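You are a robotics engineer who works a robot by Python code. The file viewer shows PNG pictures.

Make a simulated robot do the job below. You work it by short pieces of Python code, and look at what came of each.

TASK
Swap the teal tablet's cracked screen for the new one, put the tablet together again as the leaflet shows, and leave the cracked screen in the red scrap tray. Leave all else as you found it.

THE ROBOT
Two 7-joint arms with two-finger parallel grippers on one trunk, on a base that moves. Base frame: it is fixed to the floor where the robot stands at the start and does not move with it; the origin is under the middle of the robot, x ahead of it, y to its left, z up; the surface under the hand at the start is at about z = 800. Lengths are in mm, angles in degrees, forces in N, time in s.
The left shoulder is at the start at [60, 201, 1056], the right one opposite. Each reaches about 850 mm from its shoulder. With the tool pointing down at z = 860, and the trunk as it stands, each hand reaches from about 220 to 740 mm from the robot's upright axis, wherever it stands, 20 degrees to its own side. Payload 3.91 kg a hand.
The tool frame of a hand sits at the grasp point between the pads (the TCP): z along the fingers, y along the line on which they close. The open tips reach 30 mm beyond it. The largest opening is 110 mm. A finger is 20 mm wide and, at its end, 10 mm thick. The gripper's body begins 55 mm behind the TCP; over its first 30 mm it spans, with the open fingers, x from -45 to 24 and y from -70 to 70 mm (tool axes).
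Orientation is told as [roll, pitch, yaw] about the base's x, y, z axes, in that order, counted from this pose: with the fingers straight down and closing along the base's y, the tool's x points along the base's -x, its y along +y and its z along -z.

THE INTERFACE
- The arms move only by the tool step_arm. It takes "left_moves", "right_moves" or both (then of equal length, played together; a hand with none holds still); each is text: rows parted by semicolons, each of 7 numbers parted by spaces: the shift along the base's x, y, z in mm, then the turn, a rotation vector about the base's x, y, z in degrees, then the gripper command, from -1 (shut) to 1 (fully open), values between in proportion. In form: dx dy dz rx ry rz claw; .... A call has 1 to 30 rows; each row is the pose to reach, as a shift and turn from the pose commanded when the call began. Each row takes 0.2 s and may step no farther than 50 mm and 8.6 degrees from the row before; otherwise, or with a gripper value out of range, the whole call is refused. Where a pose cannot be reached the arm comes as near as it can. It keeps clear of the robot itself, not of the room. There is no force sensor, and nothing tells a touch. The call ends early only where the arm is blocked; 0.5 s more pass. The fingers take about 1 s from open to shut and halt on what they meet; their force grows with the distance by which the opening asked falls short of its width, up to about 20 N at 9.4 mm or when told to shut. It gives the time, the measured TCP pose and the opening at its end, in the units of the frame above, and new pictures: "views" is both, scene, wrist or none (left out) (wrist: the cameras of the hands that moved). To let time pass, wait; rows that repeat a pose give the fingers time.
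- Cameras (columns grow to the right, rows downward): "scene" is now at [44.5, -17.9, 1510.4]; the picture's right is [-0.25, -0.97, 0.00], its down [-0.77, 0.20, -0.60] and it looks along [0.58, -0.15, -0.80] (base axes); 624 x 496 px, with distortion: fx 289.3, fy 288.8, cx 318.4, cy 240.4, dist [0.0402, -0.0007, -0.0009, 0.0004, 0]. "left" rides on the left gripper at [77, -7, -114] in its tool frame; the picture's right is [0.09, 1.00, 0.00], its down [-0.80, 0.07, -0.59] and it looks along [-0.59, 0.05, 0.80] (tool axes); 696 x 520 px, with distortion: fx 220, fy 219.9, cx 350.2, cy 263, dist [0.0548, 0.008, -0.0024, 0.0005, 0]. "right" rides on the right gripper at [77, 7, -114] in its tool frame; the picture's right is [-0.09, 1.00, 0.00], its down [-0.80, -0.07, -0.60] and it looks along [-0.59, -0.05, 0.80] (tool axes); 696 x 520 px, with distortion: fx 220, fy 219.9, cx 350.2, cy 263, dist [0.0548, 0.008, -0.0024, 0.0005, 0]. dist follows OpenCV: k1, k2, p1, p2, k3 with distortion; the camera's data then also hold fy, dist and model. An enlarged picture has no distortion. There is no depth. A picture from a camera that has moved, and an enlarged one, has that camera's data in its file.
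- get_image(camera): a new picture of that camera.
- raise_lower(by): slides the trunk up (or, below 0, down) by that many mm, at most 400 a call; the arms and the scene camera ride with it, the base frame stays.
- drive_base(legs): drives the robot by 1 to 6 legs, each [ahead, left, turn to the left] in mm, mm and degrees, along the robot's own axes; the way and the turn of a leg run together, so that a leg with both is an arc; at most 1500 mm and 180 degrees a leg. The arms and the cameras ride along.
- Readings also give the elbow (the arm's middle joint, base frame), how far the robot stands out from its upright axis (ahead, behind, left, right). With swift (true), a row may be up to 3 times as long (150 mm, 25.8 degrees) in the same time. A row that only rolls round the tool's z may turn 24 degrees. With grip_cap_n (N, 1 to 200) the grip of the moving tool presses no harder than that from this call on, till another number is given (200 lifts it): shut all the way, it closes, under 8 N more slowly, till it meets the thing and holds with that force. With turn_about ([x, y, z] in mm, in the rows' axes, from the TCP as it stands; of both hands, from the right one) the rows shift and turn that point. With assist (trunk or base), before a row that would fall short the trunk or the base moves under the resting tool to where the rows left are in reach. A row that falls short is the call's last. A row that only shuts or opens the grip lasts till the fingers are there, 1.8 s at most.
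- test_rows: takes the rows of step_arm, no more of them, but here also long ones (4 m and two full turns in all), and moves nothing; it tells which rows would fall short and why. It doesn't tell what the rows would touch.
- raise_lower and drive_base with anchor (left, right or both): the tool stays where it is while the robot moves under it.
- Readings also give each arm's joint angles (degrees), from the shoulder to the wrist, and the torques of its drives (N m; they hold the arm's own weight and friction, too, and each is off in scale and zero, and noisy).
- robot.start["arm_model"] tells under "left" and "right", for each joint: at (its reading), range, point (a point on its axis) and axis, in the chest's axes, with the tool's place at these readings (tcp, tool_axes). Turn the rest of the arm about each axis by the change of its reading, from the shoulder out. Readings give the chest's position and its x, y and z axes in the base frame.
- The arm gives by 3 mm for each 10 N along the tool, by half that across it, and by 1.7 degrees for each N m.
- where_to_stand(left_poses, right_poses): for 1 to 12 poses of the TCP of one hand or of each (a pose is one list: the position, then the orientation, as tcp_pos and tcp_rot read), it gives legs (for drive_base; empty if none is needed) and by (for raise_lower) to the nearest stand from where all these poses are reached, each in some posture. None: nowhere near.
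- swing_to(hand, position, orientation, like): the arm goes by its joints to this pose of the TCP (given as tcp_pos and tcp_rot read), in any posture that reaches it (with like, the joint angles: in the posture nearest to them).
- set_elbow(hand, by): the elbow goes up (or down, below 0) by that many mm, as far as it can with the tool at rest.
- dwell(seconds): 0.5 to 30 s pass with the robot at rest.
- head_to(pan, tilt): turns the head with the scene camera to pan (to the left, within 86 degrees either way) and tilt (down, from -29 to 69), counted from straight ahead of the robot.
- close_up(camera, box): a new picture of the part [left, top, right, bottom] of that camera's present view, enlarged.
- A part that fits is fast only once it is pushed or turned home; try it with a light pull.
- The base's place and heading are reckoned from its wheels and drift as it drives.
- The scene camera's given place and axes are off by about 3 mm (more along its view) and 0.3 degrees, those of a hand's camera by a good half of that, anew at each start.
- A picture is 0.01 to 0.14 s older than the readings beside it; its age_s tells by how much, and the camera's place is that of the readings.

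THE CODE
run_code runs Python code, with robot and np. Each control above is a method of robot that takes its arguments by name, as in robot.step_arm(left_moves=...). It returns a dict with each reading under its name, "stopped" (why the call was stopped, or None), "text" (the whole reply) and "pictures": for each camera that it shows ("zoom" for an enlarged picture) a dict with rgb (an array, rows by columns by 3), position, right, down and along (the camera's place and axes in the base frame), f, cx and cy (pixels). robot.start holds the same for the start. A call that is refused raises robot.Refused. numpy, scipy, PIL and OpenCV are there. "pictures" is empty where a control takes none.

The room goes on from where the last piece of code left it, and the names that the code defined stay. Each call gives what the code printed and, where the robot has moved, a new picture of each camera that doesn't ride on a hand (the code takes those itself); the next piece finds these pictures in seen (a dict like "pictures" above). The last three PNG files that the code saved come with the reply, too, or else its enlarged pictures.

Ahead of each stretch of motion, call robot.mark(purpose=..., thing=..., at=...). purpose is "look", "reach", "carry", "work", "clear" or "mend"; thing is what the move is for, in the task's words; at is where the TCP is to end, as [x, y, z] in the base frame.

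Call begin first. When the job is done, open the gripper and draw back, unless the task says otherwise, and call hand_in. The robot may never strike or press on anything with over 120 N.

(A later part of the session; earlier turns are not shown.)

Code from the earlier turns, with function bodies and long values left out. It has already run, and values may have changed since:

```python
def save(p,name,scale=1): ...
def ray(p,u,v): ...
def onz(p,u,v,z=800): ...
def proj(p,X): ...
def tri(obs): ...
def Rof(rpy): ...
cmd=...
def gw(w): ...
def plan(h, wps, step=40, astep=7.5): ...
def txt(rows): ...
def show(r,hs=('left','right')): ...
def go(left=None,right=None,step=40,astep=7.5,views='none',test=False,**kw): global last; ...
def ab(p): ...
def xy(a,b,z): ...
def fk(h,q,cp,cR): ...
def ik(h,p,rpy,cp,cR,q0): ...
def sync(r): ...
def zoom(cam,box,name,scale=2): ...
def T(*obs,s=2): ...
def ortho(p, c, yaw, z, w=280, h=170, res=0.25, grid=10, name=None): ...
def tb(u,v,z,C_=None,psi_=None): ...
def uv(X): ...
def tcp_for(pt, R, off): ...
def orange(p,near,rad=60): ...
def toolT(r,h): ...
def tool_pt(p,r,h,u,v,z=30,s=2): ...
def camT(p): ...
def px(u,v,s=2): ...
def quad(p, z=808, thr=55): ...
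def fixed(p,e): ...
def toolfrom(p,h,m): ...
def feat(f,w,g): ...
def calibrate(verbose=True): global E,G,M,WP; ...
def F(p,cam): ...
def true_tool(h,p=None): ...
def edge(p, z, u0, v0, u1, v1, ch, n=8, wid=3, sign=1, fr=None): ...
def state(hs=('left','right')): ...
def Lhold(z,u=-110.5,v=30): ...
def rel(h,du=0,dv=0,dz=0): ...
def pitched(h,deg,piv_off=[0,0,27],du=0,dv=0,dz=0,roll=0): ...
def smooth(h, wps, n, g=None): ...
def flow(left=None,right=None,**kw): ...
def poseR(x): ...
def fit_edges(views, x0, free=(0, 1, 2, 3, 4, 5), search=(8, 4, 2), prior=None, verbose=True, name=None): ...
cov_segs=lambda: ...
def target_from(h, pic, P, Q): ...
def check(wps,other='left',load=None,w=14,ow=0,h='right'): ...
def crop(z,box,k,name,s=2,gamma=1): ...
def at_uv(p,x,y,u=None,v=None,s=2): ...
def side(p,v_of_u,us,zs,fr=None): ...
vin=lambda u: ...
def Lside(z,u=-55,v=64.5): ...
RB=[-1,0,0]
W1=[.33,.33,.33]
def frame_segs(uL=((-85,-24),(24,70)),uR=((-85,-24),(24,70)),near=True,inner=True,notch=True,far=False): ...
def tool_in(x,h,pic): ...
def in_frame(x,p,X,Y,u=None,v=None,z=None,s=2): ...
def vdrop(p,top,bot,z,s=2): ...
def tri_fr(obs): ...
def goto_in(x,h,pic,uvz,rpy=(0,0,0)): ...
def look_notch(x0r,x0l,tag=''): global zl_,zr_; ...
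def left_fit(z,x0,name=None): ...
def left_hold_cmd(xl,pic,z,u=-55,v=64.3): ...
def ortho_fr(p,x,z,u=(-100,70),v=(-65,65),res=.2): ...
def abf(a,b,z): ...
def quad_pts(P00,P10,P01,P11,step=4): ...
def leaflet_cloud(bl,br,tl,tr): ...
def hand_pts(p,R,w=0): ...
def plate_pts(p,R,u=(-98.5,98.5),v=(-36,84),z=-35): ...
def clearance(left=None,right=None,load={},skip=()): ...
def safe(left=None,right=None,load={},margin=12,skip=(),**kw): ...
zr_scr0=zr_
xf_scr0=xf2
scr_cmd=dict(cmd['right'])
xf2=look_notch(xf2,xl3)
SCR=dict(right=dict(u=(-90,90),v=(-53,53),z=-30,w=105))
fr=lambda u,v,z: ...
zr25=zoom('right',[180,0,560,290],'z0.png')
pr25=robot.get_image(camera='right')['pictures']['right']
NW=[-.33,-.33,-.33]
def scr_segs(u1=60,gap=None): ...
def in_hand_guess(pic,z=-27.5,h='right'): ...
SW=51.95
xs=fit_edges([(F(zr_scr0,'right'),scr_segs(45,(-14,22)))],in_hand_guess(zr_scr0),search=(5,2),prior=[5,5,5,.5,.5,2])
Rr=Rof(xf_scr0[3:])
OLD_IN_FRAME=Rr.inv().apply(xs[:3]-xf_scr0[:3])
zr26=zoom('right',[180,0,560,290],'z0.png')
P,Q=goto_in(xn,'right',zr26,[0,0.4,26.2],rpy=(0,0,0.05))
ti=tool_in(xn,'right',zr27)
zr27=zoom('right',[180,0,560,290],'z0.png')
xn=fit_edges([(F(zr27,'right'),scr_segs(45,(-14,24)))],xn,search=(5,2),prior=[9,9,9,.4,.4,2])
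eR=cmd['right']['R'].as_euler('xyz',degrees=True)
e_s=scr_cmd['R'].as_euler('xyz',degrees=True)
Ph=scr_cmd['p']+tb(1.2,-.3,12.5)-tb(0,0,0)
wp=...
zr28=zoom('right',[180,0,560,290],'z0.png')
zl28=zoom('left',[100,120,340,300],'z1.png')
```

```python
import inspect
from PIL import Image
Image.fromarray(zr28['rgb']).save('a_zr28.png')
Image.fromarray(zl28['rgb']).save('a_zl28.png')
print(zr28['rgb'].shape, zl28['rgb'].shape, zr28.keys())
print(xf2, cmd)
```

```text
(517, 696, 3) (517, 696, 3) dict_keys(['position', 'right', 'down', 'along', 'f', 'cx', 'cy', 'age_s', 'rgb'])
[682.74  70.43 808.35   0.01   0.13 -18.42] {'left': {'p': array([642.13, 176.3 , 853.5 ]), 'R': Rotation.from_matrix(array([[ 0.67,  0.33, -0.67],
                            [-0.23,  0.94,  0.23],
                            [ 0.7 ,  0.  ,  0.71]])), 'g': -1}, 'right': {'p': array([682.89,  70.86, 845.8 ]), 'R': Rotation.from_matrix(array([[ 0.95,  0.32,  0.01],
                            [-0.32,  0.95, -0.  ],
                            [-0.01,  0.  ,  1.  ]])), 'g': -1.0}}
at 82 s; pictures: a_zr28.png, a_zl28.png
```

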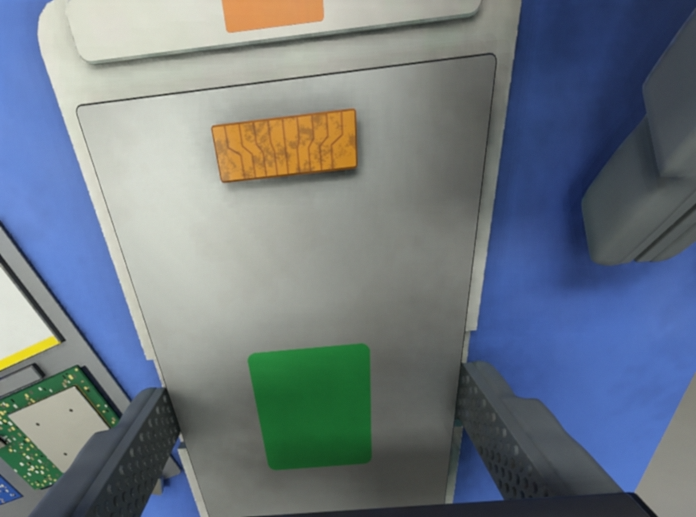

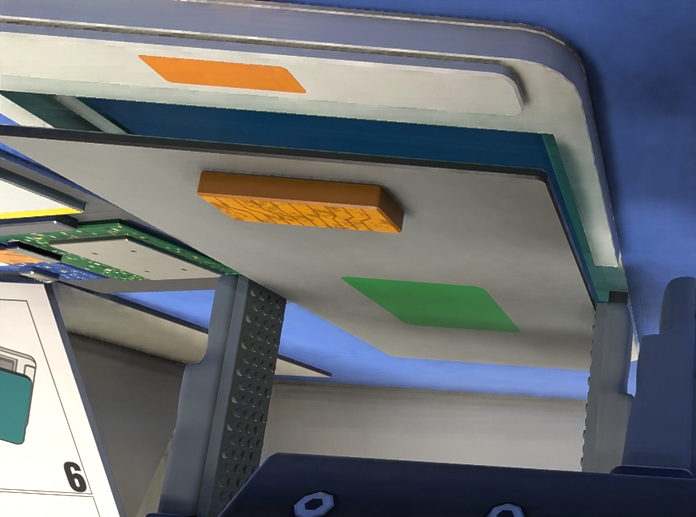

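```python
print(xf_scr0, xf2, RB, W1, NW)
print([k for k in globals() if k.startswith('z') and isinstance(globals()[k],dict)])
save(zr_scr0,'a0.png',2); save(zr28,'a1.png',2)
print(tool_in(xf_scr0,'right',zr_scr0))
```

```text
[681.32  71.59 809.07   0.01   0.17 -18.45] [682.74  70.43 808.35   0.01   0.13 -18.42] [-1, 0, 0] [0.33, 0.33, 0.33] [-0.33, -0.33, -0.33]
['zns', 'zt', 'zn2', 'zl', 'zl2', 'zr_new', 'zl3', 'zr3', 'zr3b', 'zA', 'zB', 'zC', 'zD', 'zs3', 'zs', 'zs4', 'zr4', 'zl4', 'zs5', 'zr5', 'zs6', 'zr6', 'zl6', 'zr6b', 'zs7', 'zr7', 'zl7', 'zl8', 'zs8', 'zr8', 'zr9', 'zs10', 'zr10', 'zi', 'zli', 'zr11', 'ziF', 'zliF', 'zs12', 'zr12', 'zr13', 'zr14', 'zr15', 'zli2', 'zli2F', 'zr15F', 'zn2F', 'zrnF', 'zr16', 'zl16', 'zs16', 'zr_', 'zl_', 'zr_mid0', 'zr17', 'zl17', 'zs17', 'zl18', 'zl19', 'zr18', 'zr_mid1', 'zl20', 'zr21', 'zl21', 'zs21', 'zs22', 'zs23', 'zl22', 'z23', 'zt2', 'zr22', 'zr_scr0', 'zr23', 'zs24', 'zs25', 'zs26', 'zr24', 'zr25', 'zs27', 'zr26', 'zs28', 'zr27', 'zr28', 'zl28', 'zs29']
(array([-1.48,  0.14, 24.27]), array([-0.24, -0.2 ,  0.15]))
at 82 s; pictures: a0.png, a1.png
```

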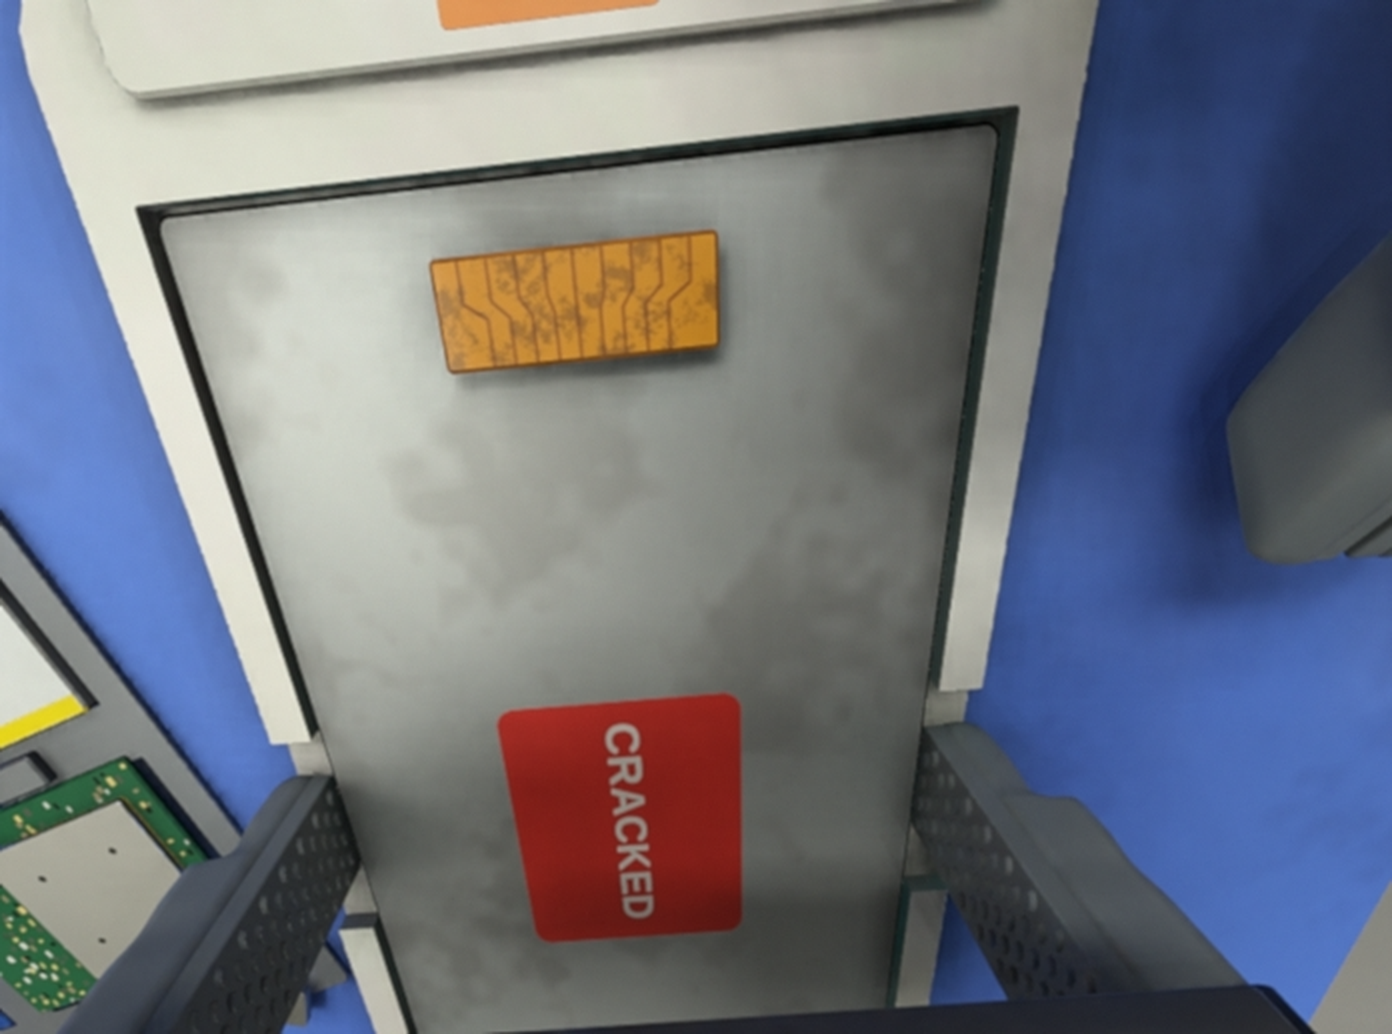

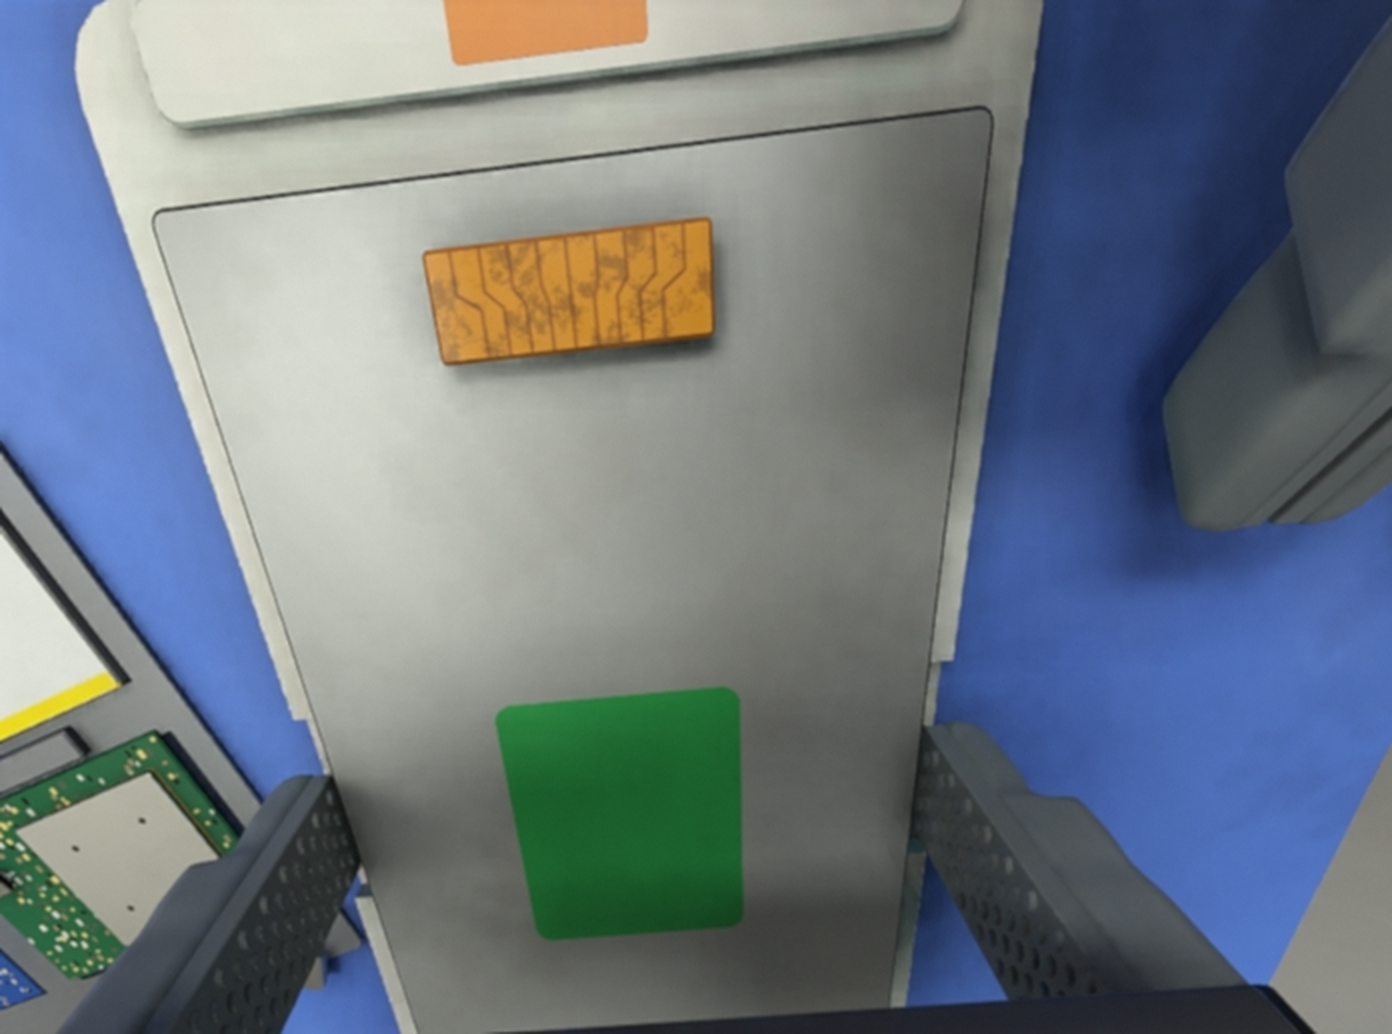

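```python
p0=F(zr_scr0,'right'); p1=F(zr28,'right')
for X,Y in [(443,29),(657,3),(550,17),(138,92),(550,44)]: print(in_frame(xf_scr0,p0,X,Y,z=2.2))
um=in_frame(xf_scr0,p0,550,17,z=2.2)[0]
BL=[0,0,1]
def fr_outer(um):
    S=frame_segs(uL=((-95,-24),(24,55)),uR=((-95,-24),(24,55)),near=False,inner=False,notch=False)
    S+=[((um,-9,2.2),(um,9,2.2),BL,0)]
    for s in (1,-1): S+=[((-20,s*59-.6,0),(-20,s*59+.6,0),[1,0,0],0)]
    return S
xa=fit_edges([(p0,fr_outer(um))],xf_scr0,search=(3,2),prior=[5,5,5,.3,.3,2],name='b'); print(tool_in(xa,'right',zr_scr0))
xb=fit_edges([(p1,fr_outer(um))],xf2,search=(6,3,2),prior=[5,5,5,.3,.3,2],name='c'); print(tool_in(xb,'right',zr28))
xs=fit_edges([(p1,scr_segs(40,gap=(-22,20)))],in_hand_guess(zr28,-26.8),search=(3,2),prior=[5,5,1,.3,.3,2],name='d'); print(tool_in(xs,'right',zr28))
def rel_in(xa,xb):
    Ra=Rof(xa[3:]); return Ra.inv().apply(xb[:3]-xa[:3]),(Ra.inv()*Rof(xb[3:])).as_euler('xyz',degrees=True)
print('screen in frame',rel_in(xb,xs))
xo=fit_edges([(p0,scr_segs(40,gap=(-22,20)))],in_hand_guess(zr_scr0,-27.17),search=(3,2),prior=[5,5,1,.3,.3,2]);print('old in frame',rel_in(xa,xo),rel_in(xf_scr0,xo))
```

```text
[-101.28  -11.8     2.2 ]
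[-101.26   11.72    2.2 ]
[-101.2     0.03    2.2 ]
[-99.31 -47.31   2.2 ]
[-99.15  -0.26   2.2 ]
fit [681.33  71.57 809.12   0.     0.07 -18.45] uv [ -1.09   0.39 809.12] n 50 med mm 0.021329908672209942
(array([-1.46,  0.15, 24.22]), array([-0.24, -0.1 ,  0.15]))
fit [682.11  71.91 808.42  -0.09   0.07 -18.48] uv [ -0.46   0.96 808.42] n 56 med mm 0.02601760171211523
(array([-1.7 ,  0.17, 37.34]), array([ 0.38,  0.09, -0.22]))
fit [680.82  72.77 818.11   0.22   0.25 -18.29] uv [ -1.96   1.36 818.11] n 64 med mm 0.02340376082442187
(array([-0.28, -0.06, 27.65]), array([ 0.07, -0.09, -0.41]))
screen in frame (array([-1.51,  0.39,  9.69]), array([0.31, 0.18, 0.19]))
fit [681.18  71.43 806.15  -0.04   0.27 -18.47] uv [ -1.2    0.2  806.15] n 64 med mm 0.02093328477351719
old in frame (array([-0.1 , -0.18, -2.97]), array([-0.04,  0.19, -0.02])) (array([-0.08, -0.2 , -2.92]), array([-0.05,  0.09, -0.02]))
at 82 s; pictures: b0.png, c0.png, d0.png
```

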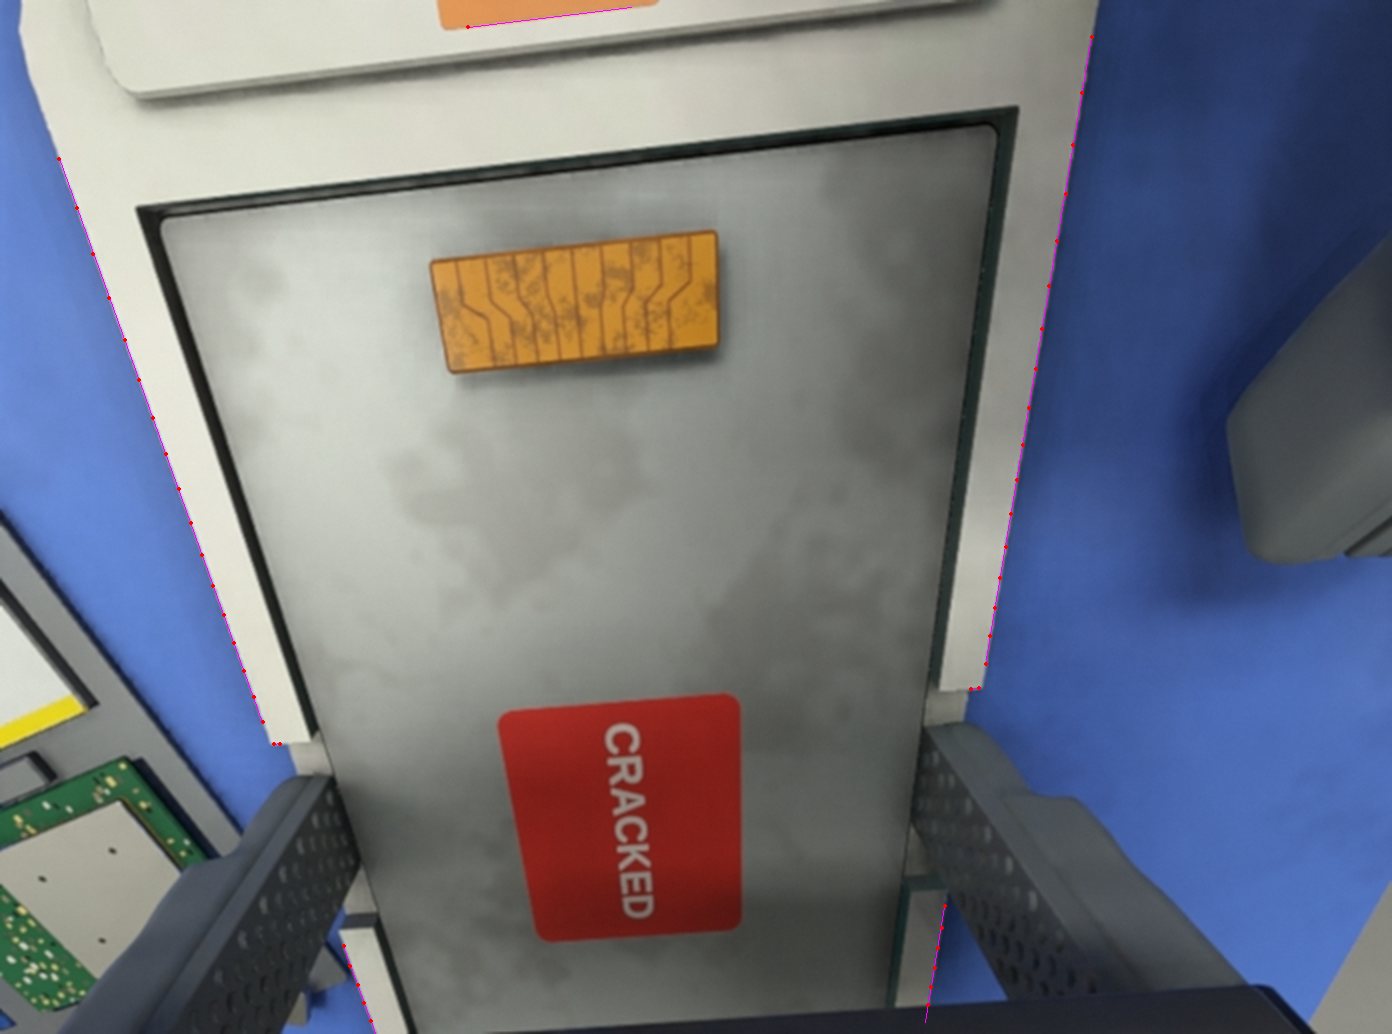

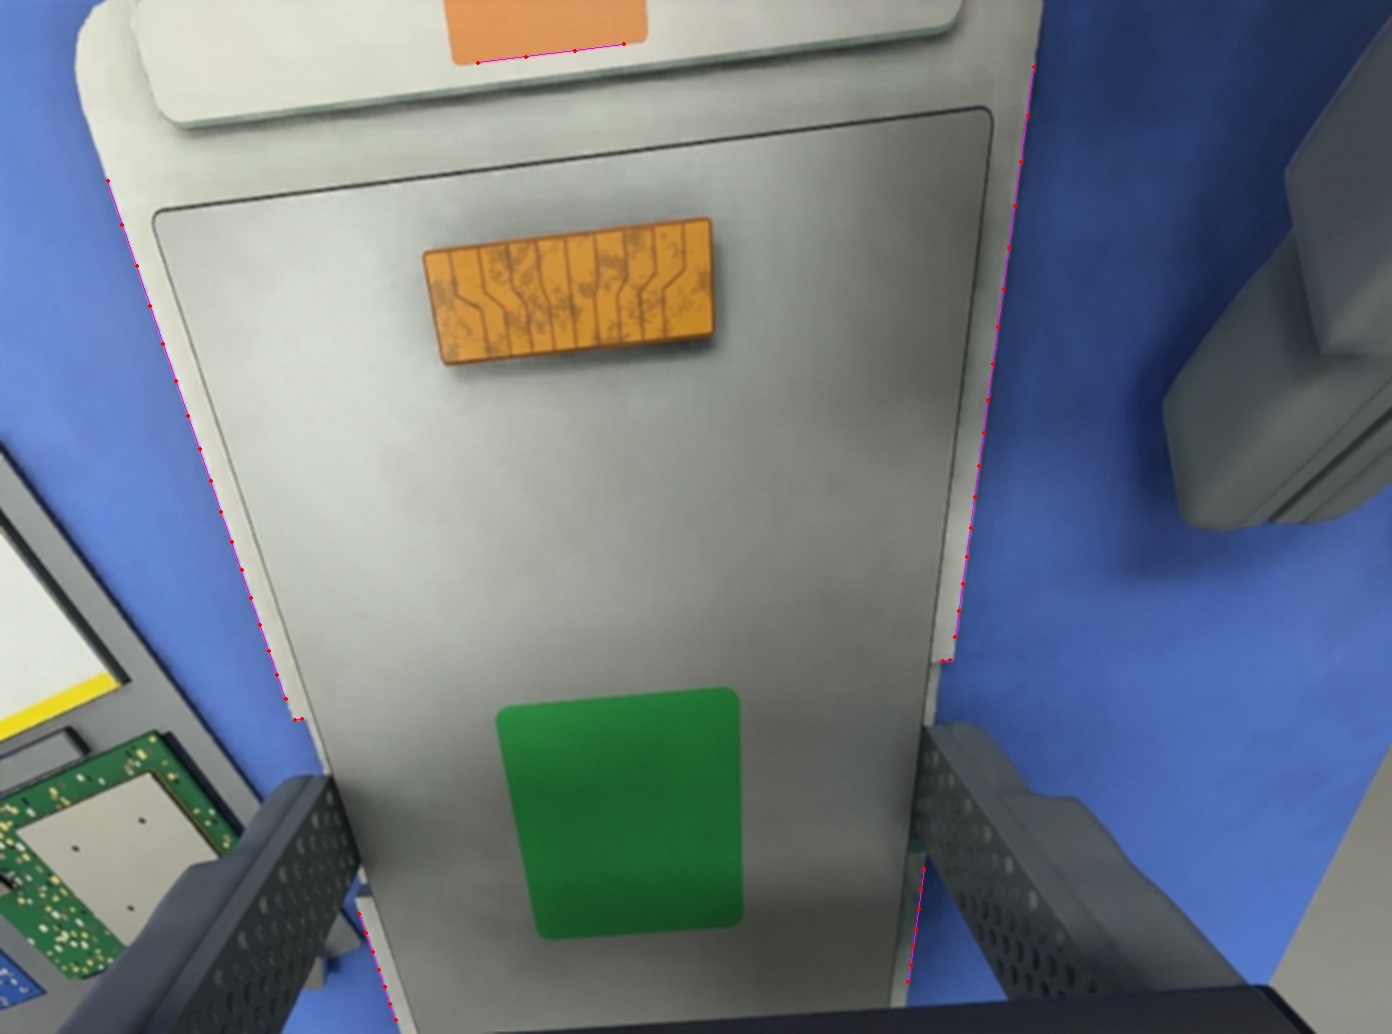

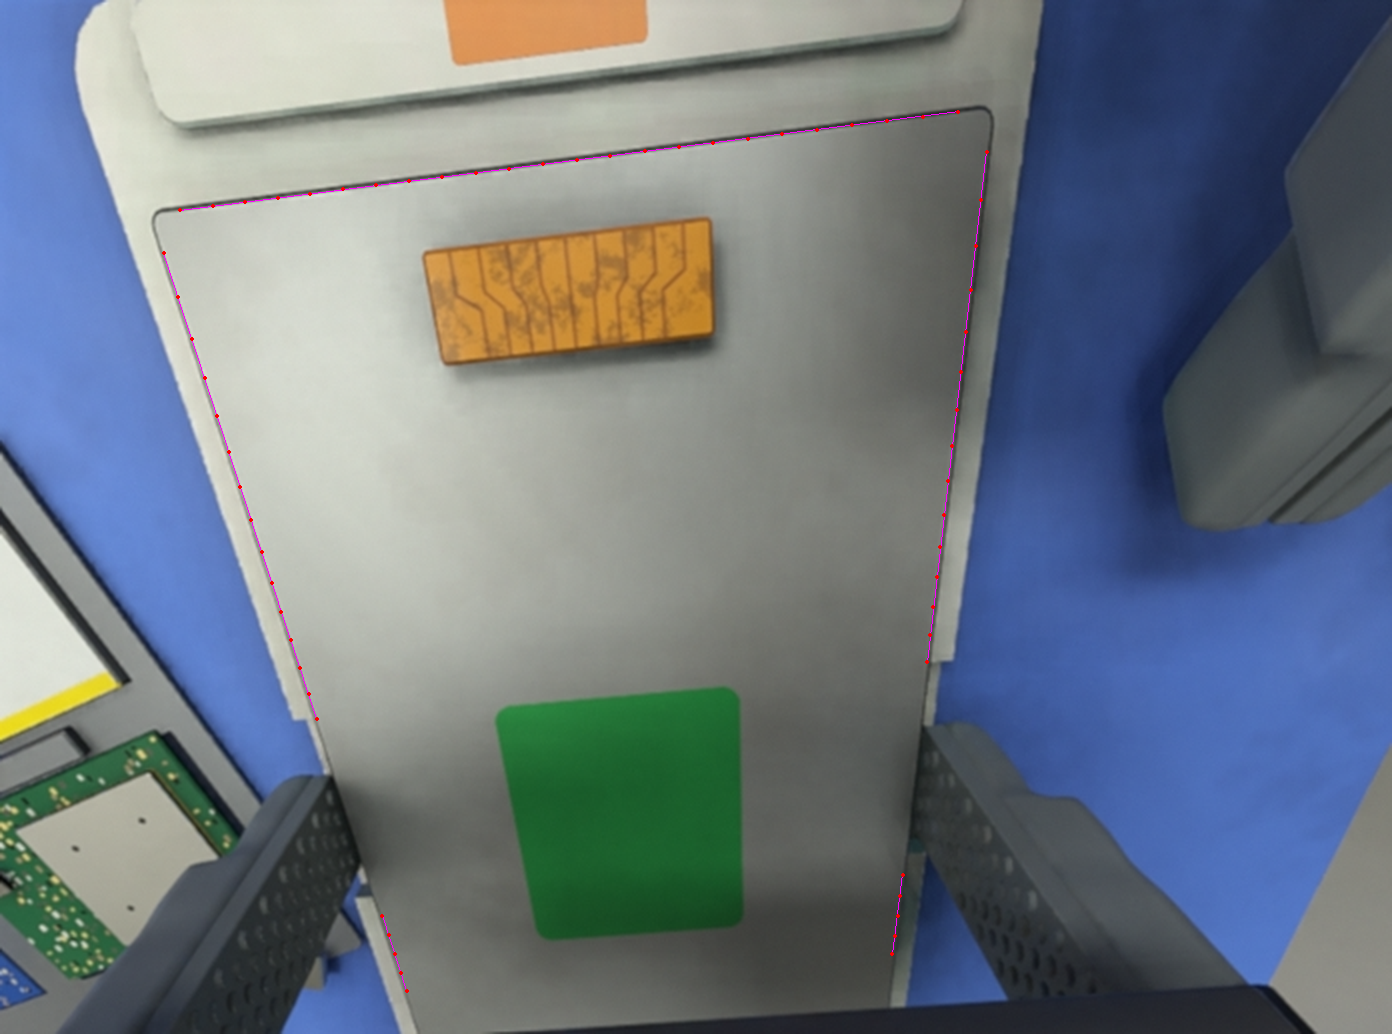

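```python
def move_held(xf,xs,uvz,rpy=(0,0,0),h='right'):
    # command that takes the held thing (pose xs) to uvz,rpy in the frame xf (both from one picture)
    Rf=Rof(xf[3:]); Pt=xf[:3]+Rf.apply(uvz); Qt=Rf*Rof(rpy); dR=Qt*Rof(xs[3:]).inv()
    return Pt,dR
def cmd_held(xf,xs,pic,uvz,rpy=(0,0,0),h='right'):
    Pt,dR=move_held(xf,xs,uvz,rpy); t,R=true_tool(h,pic)
    tn=Pt+dR.apply(t-xs[:3]); return cmd[h]['p']+(tn-t), dR*cmd[h]['R']
P,Q=cmd_held(xb,xs,zr28,(0,0,4.0),(0.08,0.12,0))
print(P-cmd['right']['p'],Q.as_euler('xyz',degrees=True))
robot.mark(purpose='carry',thing='new screen',at=[float(P[0]),float(P[1]),833.0])
go(right=[(P,Q,None,3)])
def look_scr(xf0):
    z=zoom('right',[180,0,560,290],'z0.png'); p=F(z,'right')
    xf=fit_edges([(p,fr_outer(um))],xf0,search=(4,2),prior=[5,5,5,.3,.3,2])
    xs=fit_edges([(p,scr_segs(40,gap=(-22,20)))],in_hand_guess(z,-27.4),search=(2,1.5),prior=[5,5,1,.3,.3,2])
    print('tool in frame',tool_in(xf,'right',z),'\ntool in screen',tool_in(xs,'right',z),'\nscreen in frame',rel_in(xf,xs)); return z,xf,xs
zr29,xf3,xs3=look_scr(xb)
pl=robot.get_image(camera='left')['pictures']['left']; c=proj(pl,[tb(-80,40,807)])[0]
zl29=zoom('left',[c[0]-75,c[1]-56,c[0]+75,c[1]+56],'z1.png')
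```

```text
[ 1.31 -0.74 -5.69] [ -0.12   0.38 -18.68]
right [683.8  70.3 839. ] [ -0.4  -0.1 -18.6] w 104.2 cmd [684.2   70.12 840.11] elb [430.3, -27.0, 1202.3] 
  j [-41.0, 76.8, -10.3, 56.4, -7.1, 59.6, 40.1] tq [-7.04, -18.56, 0.18, -4.79, 0.0, 0.14, -0.02]
t 83.5 stopped None
fit [682.24  71.01 807.71  -0.05   0.   -18.43] uv [ -0.06   0.15 807.71] n 51 med mm 0.015600334863716652
fit [682.92  70.61 811.93  -0.46  -0.12 -18.23] uv [  0.71  -0.02 811.93] n 64 med mm 0.0259862549220951
tool in frame (array([ 0.49, -0.05, 31.9 ]), array([-0.32, -0.21, -0.23])) 
tool in screen (array([-0.22, -0.07, 27.68]), array([ 0.08, -0.08, -0.42])) 
screen in frame (array([ 0.77, -0.17,  4.22]), array([-0.41, -0.12,  0.19]))
at 83 s; pictures: scene, z0.png, z1.png
```

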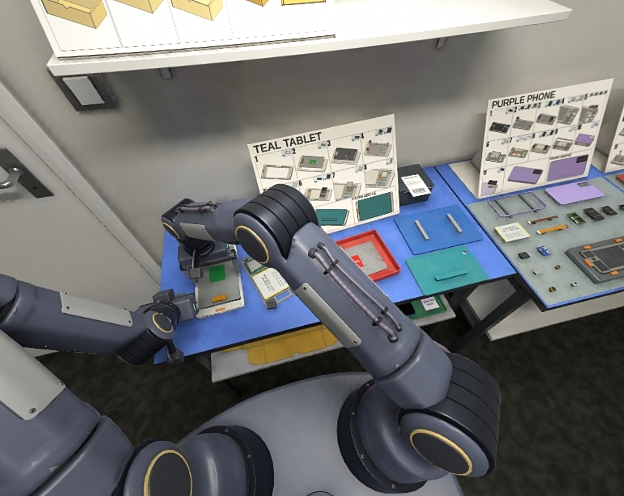

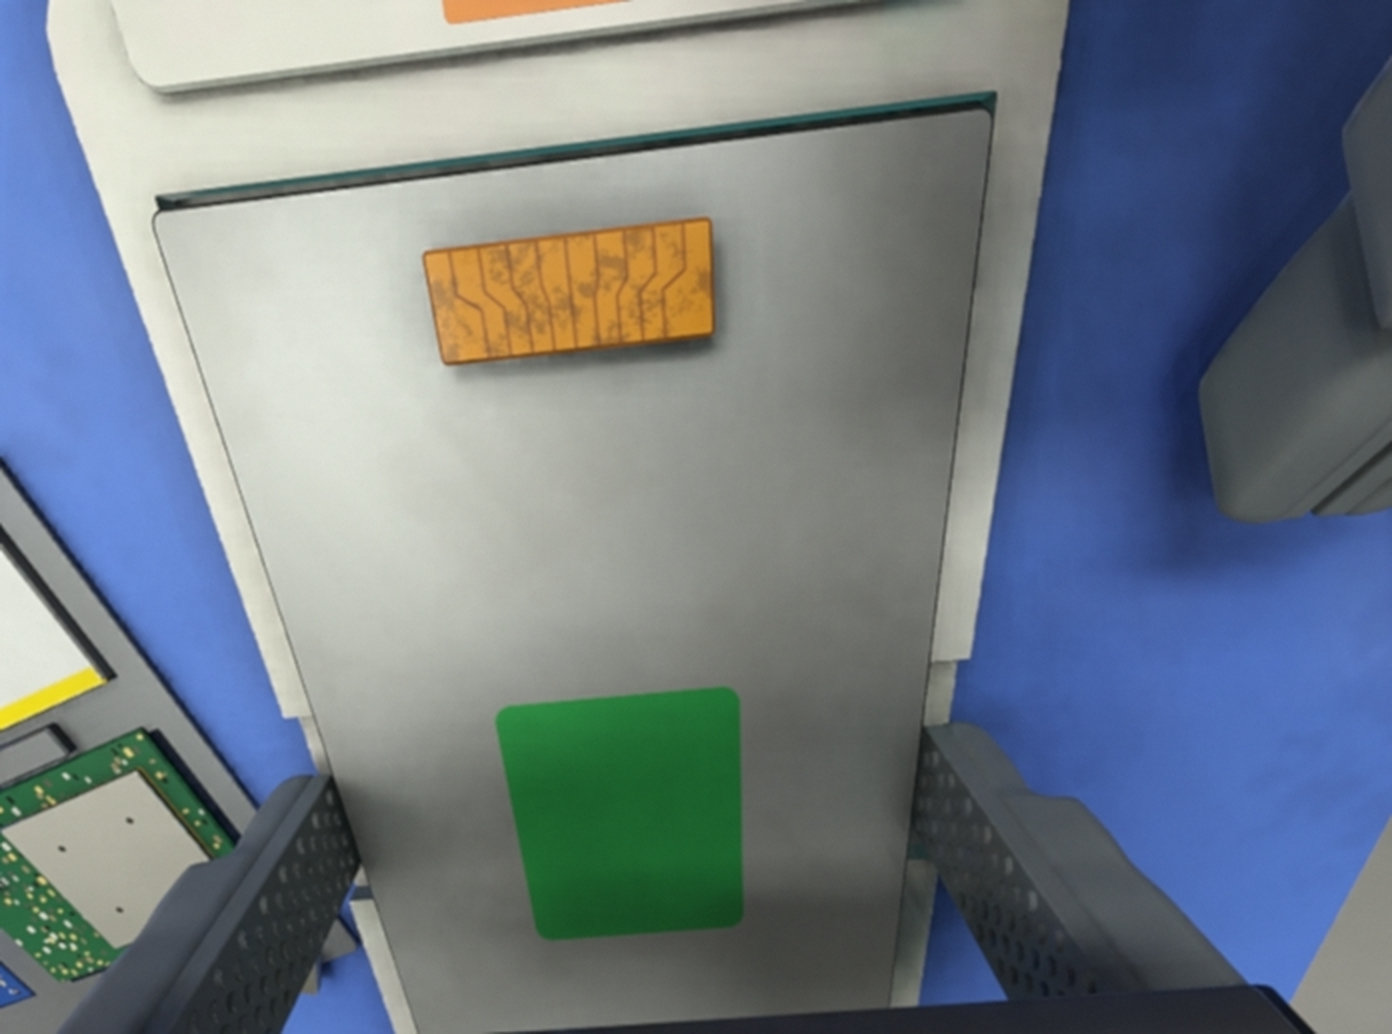

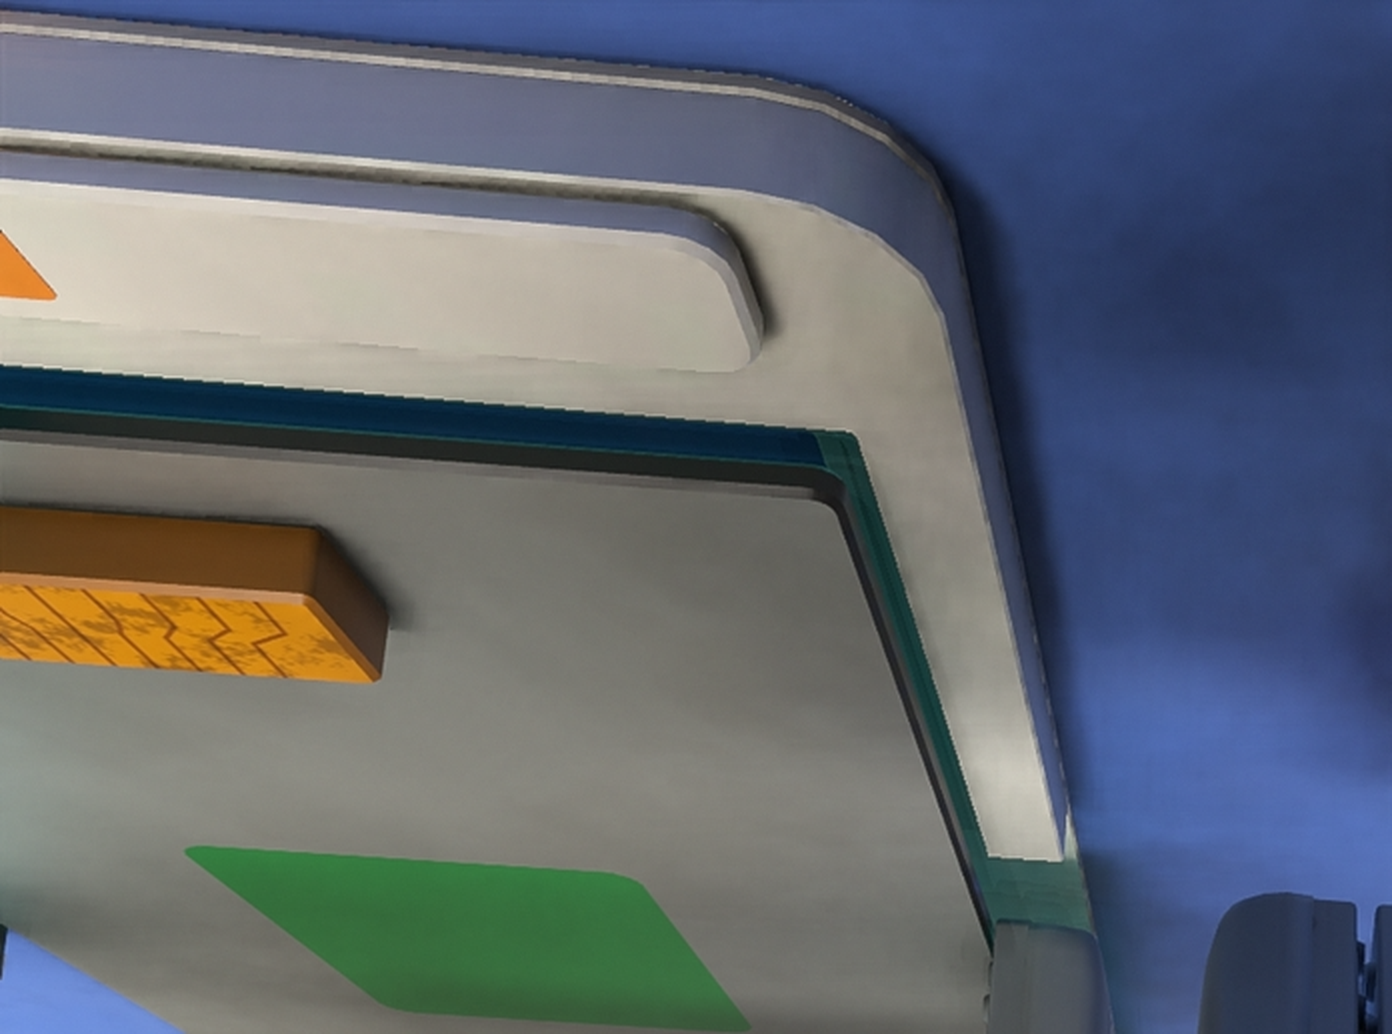

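```python
P,Q=cmd_held(xf3,xs3,zr29,(0.05,0,3.0),(-0.2,0.0,0))
print(P-cmd['right']['p'],Q.as_euler('xyz',degrees=True))
go(right=[(P,Q,None,2)])
zr30,xf3,xs3=look_scr(xf3)
```

```text
[-0.6   0.27 -1.22] [  0.09   0.5  -18.88]
right [682.1  69.8 836.9] [  0.    0.2 -18.7] w 104.2 cmd [683.59  70.4  838.89] elb [432.0, -27.2, 1204.6] 
  j [-40.7, 76.9, -10.1, 56.5, -6.9, 59.4, 39.8] tq [-7.14, -19.04, 0.39, -4.73, 0.04, 0.1, -0.03]
t 84.2 stopped None
fit [682.35  70.24 809.07   0.19   0.28 -18.5 ] uv [  0.3   -0.55 809.07] n 52 med mm 0.020868147497564073
fit [682.41  70.11 811.15  -0.     0.38 -18.34] uv [  0.39  -0.65 811.15] n 64 med mm 0.012487247754907975
tool in frame (array([-0.2 , -0.01, 29.75]), array([-0.21, -0.15, -0.2 ])) 
tool in screen (array([-0.33, -0.01, 27.68]), array([-0.01, -0.25, -0.36])) 
screen in frame (array([ 0.08, -0.09,  2.07]), array([-0.19,  0.1 ,  0.16]))
at 84 s; pictures: scene, z0.png
```

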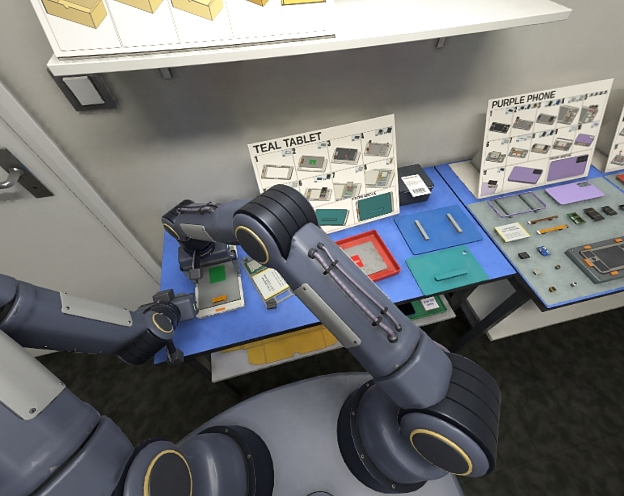

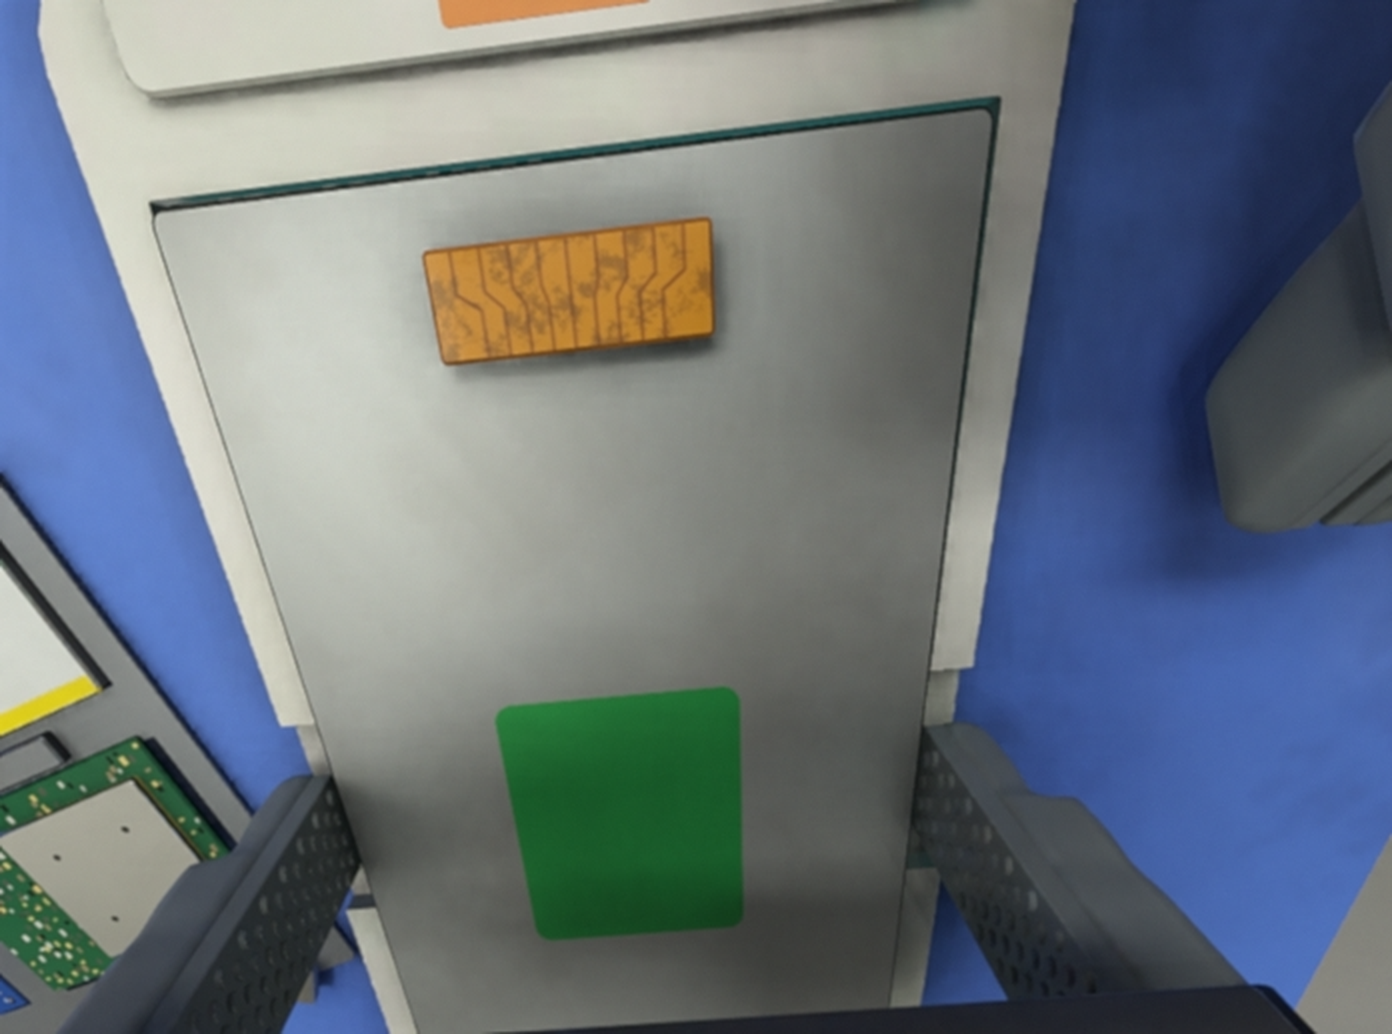

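```python
go(right=[(cmd['right']['p']+[0,0,-5.0],None,None,3)])
z=zoom('right',[180,0,560,290],'z0.png'); p=F(z,'right'); zr31=z
FS=frame_segs(uL=((-85,-24),),uR=((-85,-24),),notch=False)+[((-20,s*56.5-1.5,0),(-20,s*56.5+1.5,0),W1,1) for s in (1,-1)]
xf3=fit_edges([(p,FS)],xf3,search=(4,2),prior=[5,5,5,.3,.3,2])
xs3=fit_edges([(p,scr_segs(40,gap=(-22,20)))],in_hand_guess(z,-27.4),search=(2,1.5),prior=[5,5,1,.3,.3,2])
print('tool in frame',tool_in(xf3,'right',z),'\ntool in screen',tool_in(xs3,'right',z),'\nscreen in frame',rel_in(xf3,xs3))
```

```text
right [680.9  70.1 831.6] [  0.1   0.3 -18.7] w 104.2 cmd [683.59  70.4  833.89] elb [431.6, -28.4, 1201.3] 
  j [-40.4, 77.2, -10.0, 56.7, -6.8, 58.8, 39.7] tq [-7.0, -18.61, 0.43, -5.24, 0.01, 0.18, 0.06]
t 85.1 stopped None
fit [682.17  70.51 809.37   0.1    0.17 -18.36] uv [  0.04  -0.35 809.37] n 88 med mm 0.01643583428975506
fit [681.58  70.58 807.36   0.27   0.12 -18.38] uv [ -0.54  -0.48 807.36] n 64 med mm 0.011097493687922212
tool in frame (array([-0.78, -0.02, 24.76]), array([ 0.11,  0.09, -0.34])) 
tool in screen (array([-0.19,  0.18, 26.78]), array([-0.06,  0.14, -0.32])) 
screen in frame (array([-0.57, -0.13, -2.02]), array([ 0.17, -0.05, -0.02]))
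at 85 s; pictures: scene, z0.png
```

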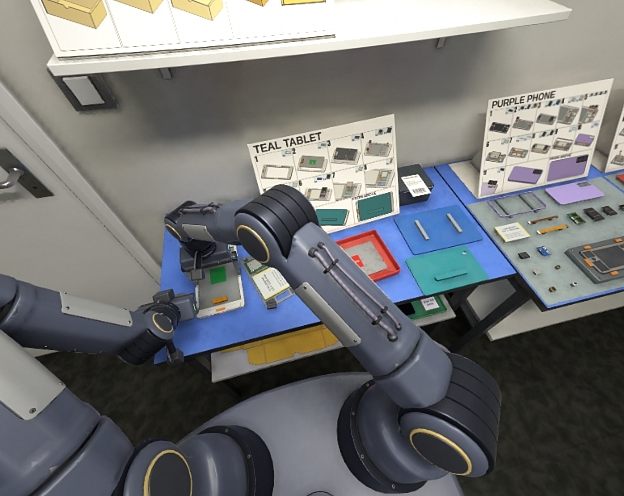

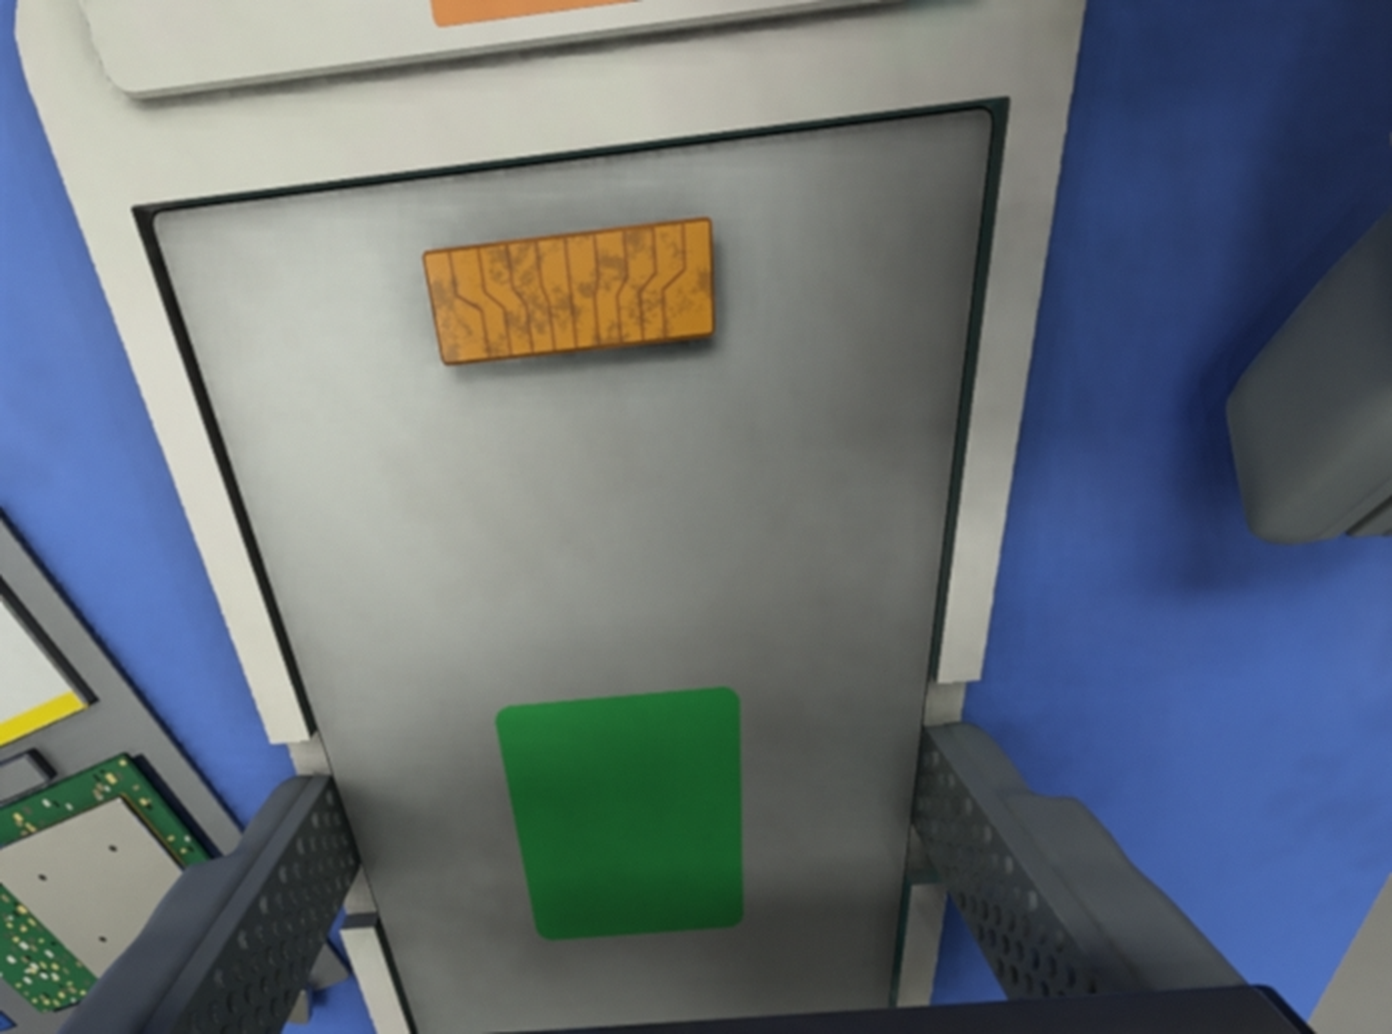

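```python
p_=cmd['right']['p'].copy()
robot.mark(purpose='clear',thing='new screen',at=[float(p_[0]),float(p_[1]),860.0])
go(right=[(p_,None,1.0,2),(p_+[0,0,8],None,1.0,1),(p_+[0,0,26],None,1.0,2)])
z=zoom('right',[180,0,560,290],'z0.png'); p=F(z,'right'); zr32=z
xf3=fit_edges([(p,frame_segs(uL=((-85,-24),),uR=((-85,-24),),notch=True))],xf3,search=(4,2),prior=[5,5,5,.3,.3,2])
xs3=fit_edges([(p,scr_segs(70,gap=(-22,22)))],xf3+[0,0,-2.9,0,0,0],search=(2,1.5),prior=[5,5,1,.3,.3,2])
print('tool in frame',tool_in(xf3,'right',z),'\nscreen in frame',rel_in(xf3,xs3))
zs30=zoom('scene',[240,105,410,240],'z1.png')
pl=robot.get_image(camera='left')['pictures']['left']; c=proj(pl,[tb(-40,20,807)])[0]
zl30=zoom('left',[c[0]-110,c[1]-82,c[0]+110,c[1]+82],'z2.png')
```

```text
right [682.   69.6 858. ] [  0.    0.1 -18.8] w 110.1 cmd [683.59  70.4  859.89] elb [425.6, -27.5, 1214.4] 
  j [-41.2, 74.7, -10.1, 56.7, -6.9, 61.4, 39.8] tq [-6.92, -17.83, 0.04, -5.04, 0.03, 0.26, -0.07]
t 86.8 stopped None
fit [682.57  71.82 807.8    0.06   0.27 -18.23] uv [  0.01   1.02 807.8 ] n 92 med mm 0.013348941561076876
fit [682.31  71.36 805.02   0.17   0.31 -18.27] uv [ -0.1    0.5  805.02] n 78 med mm 0.02648862152682728
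tool in frame (array([-0.47, -0.09, 51.16]), array([-0.02, -0.17, -0.38])) 
screen in frame (array([-0.09, -0.52, -2.79]), array([ 0.11,  0.05, -0.04]))
at 87 s; pictures: scene, z0.png, z1.png, z2.png
```

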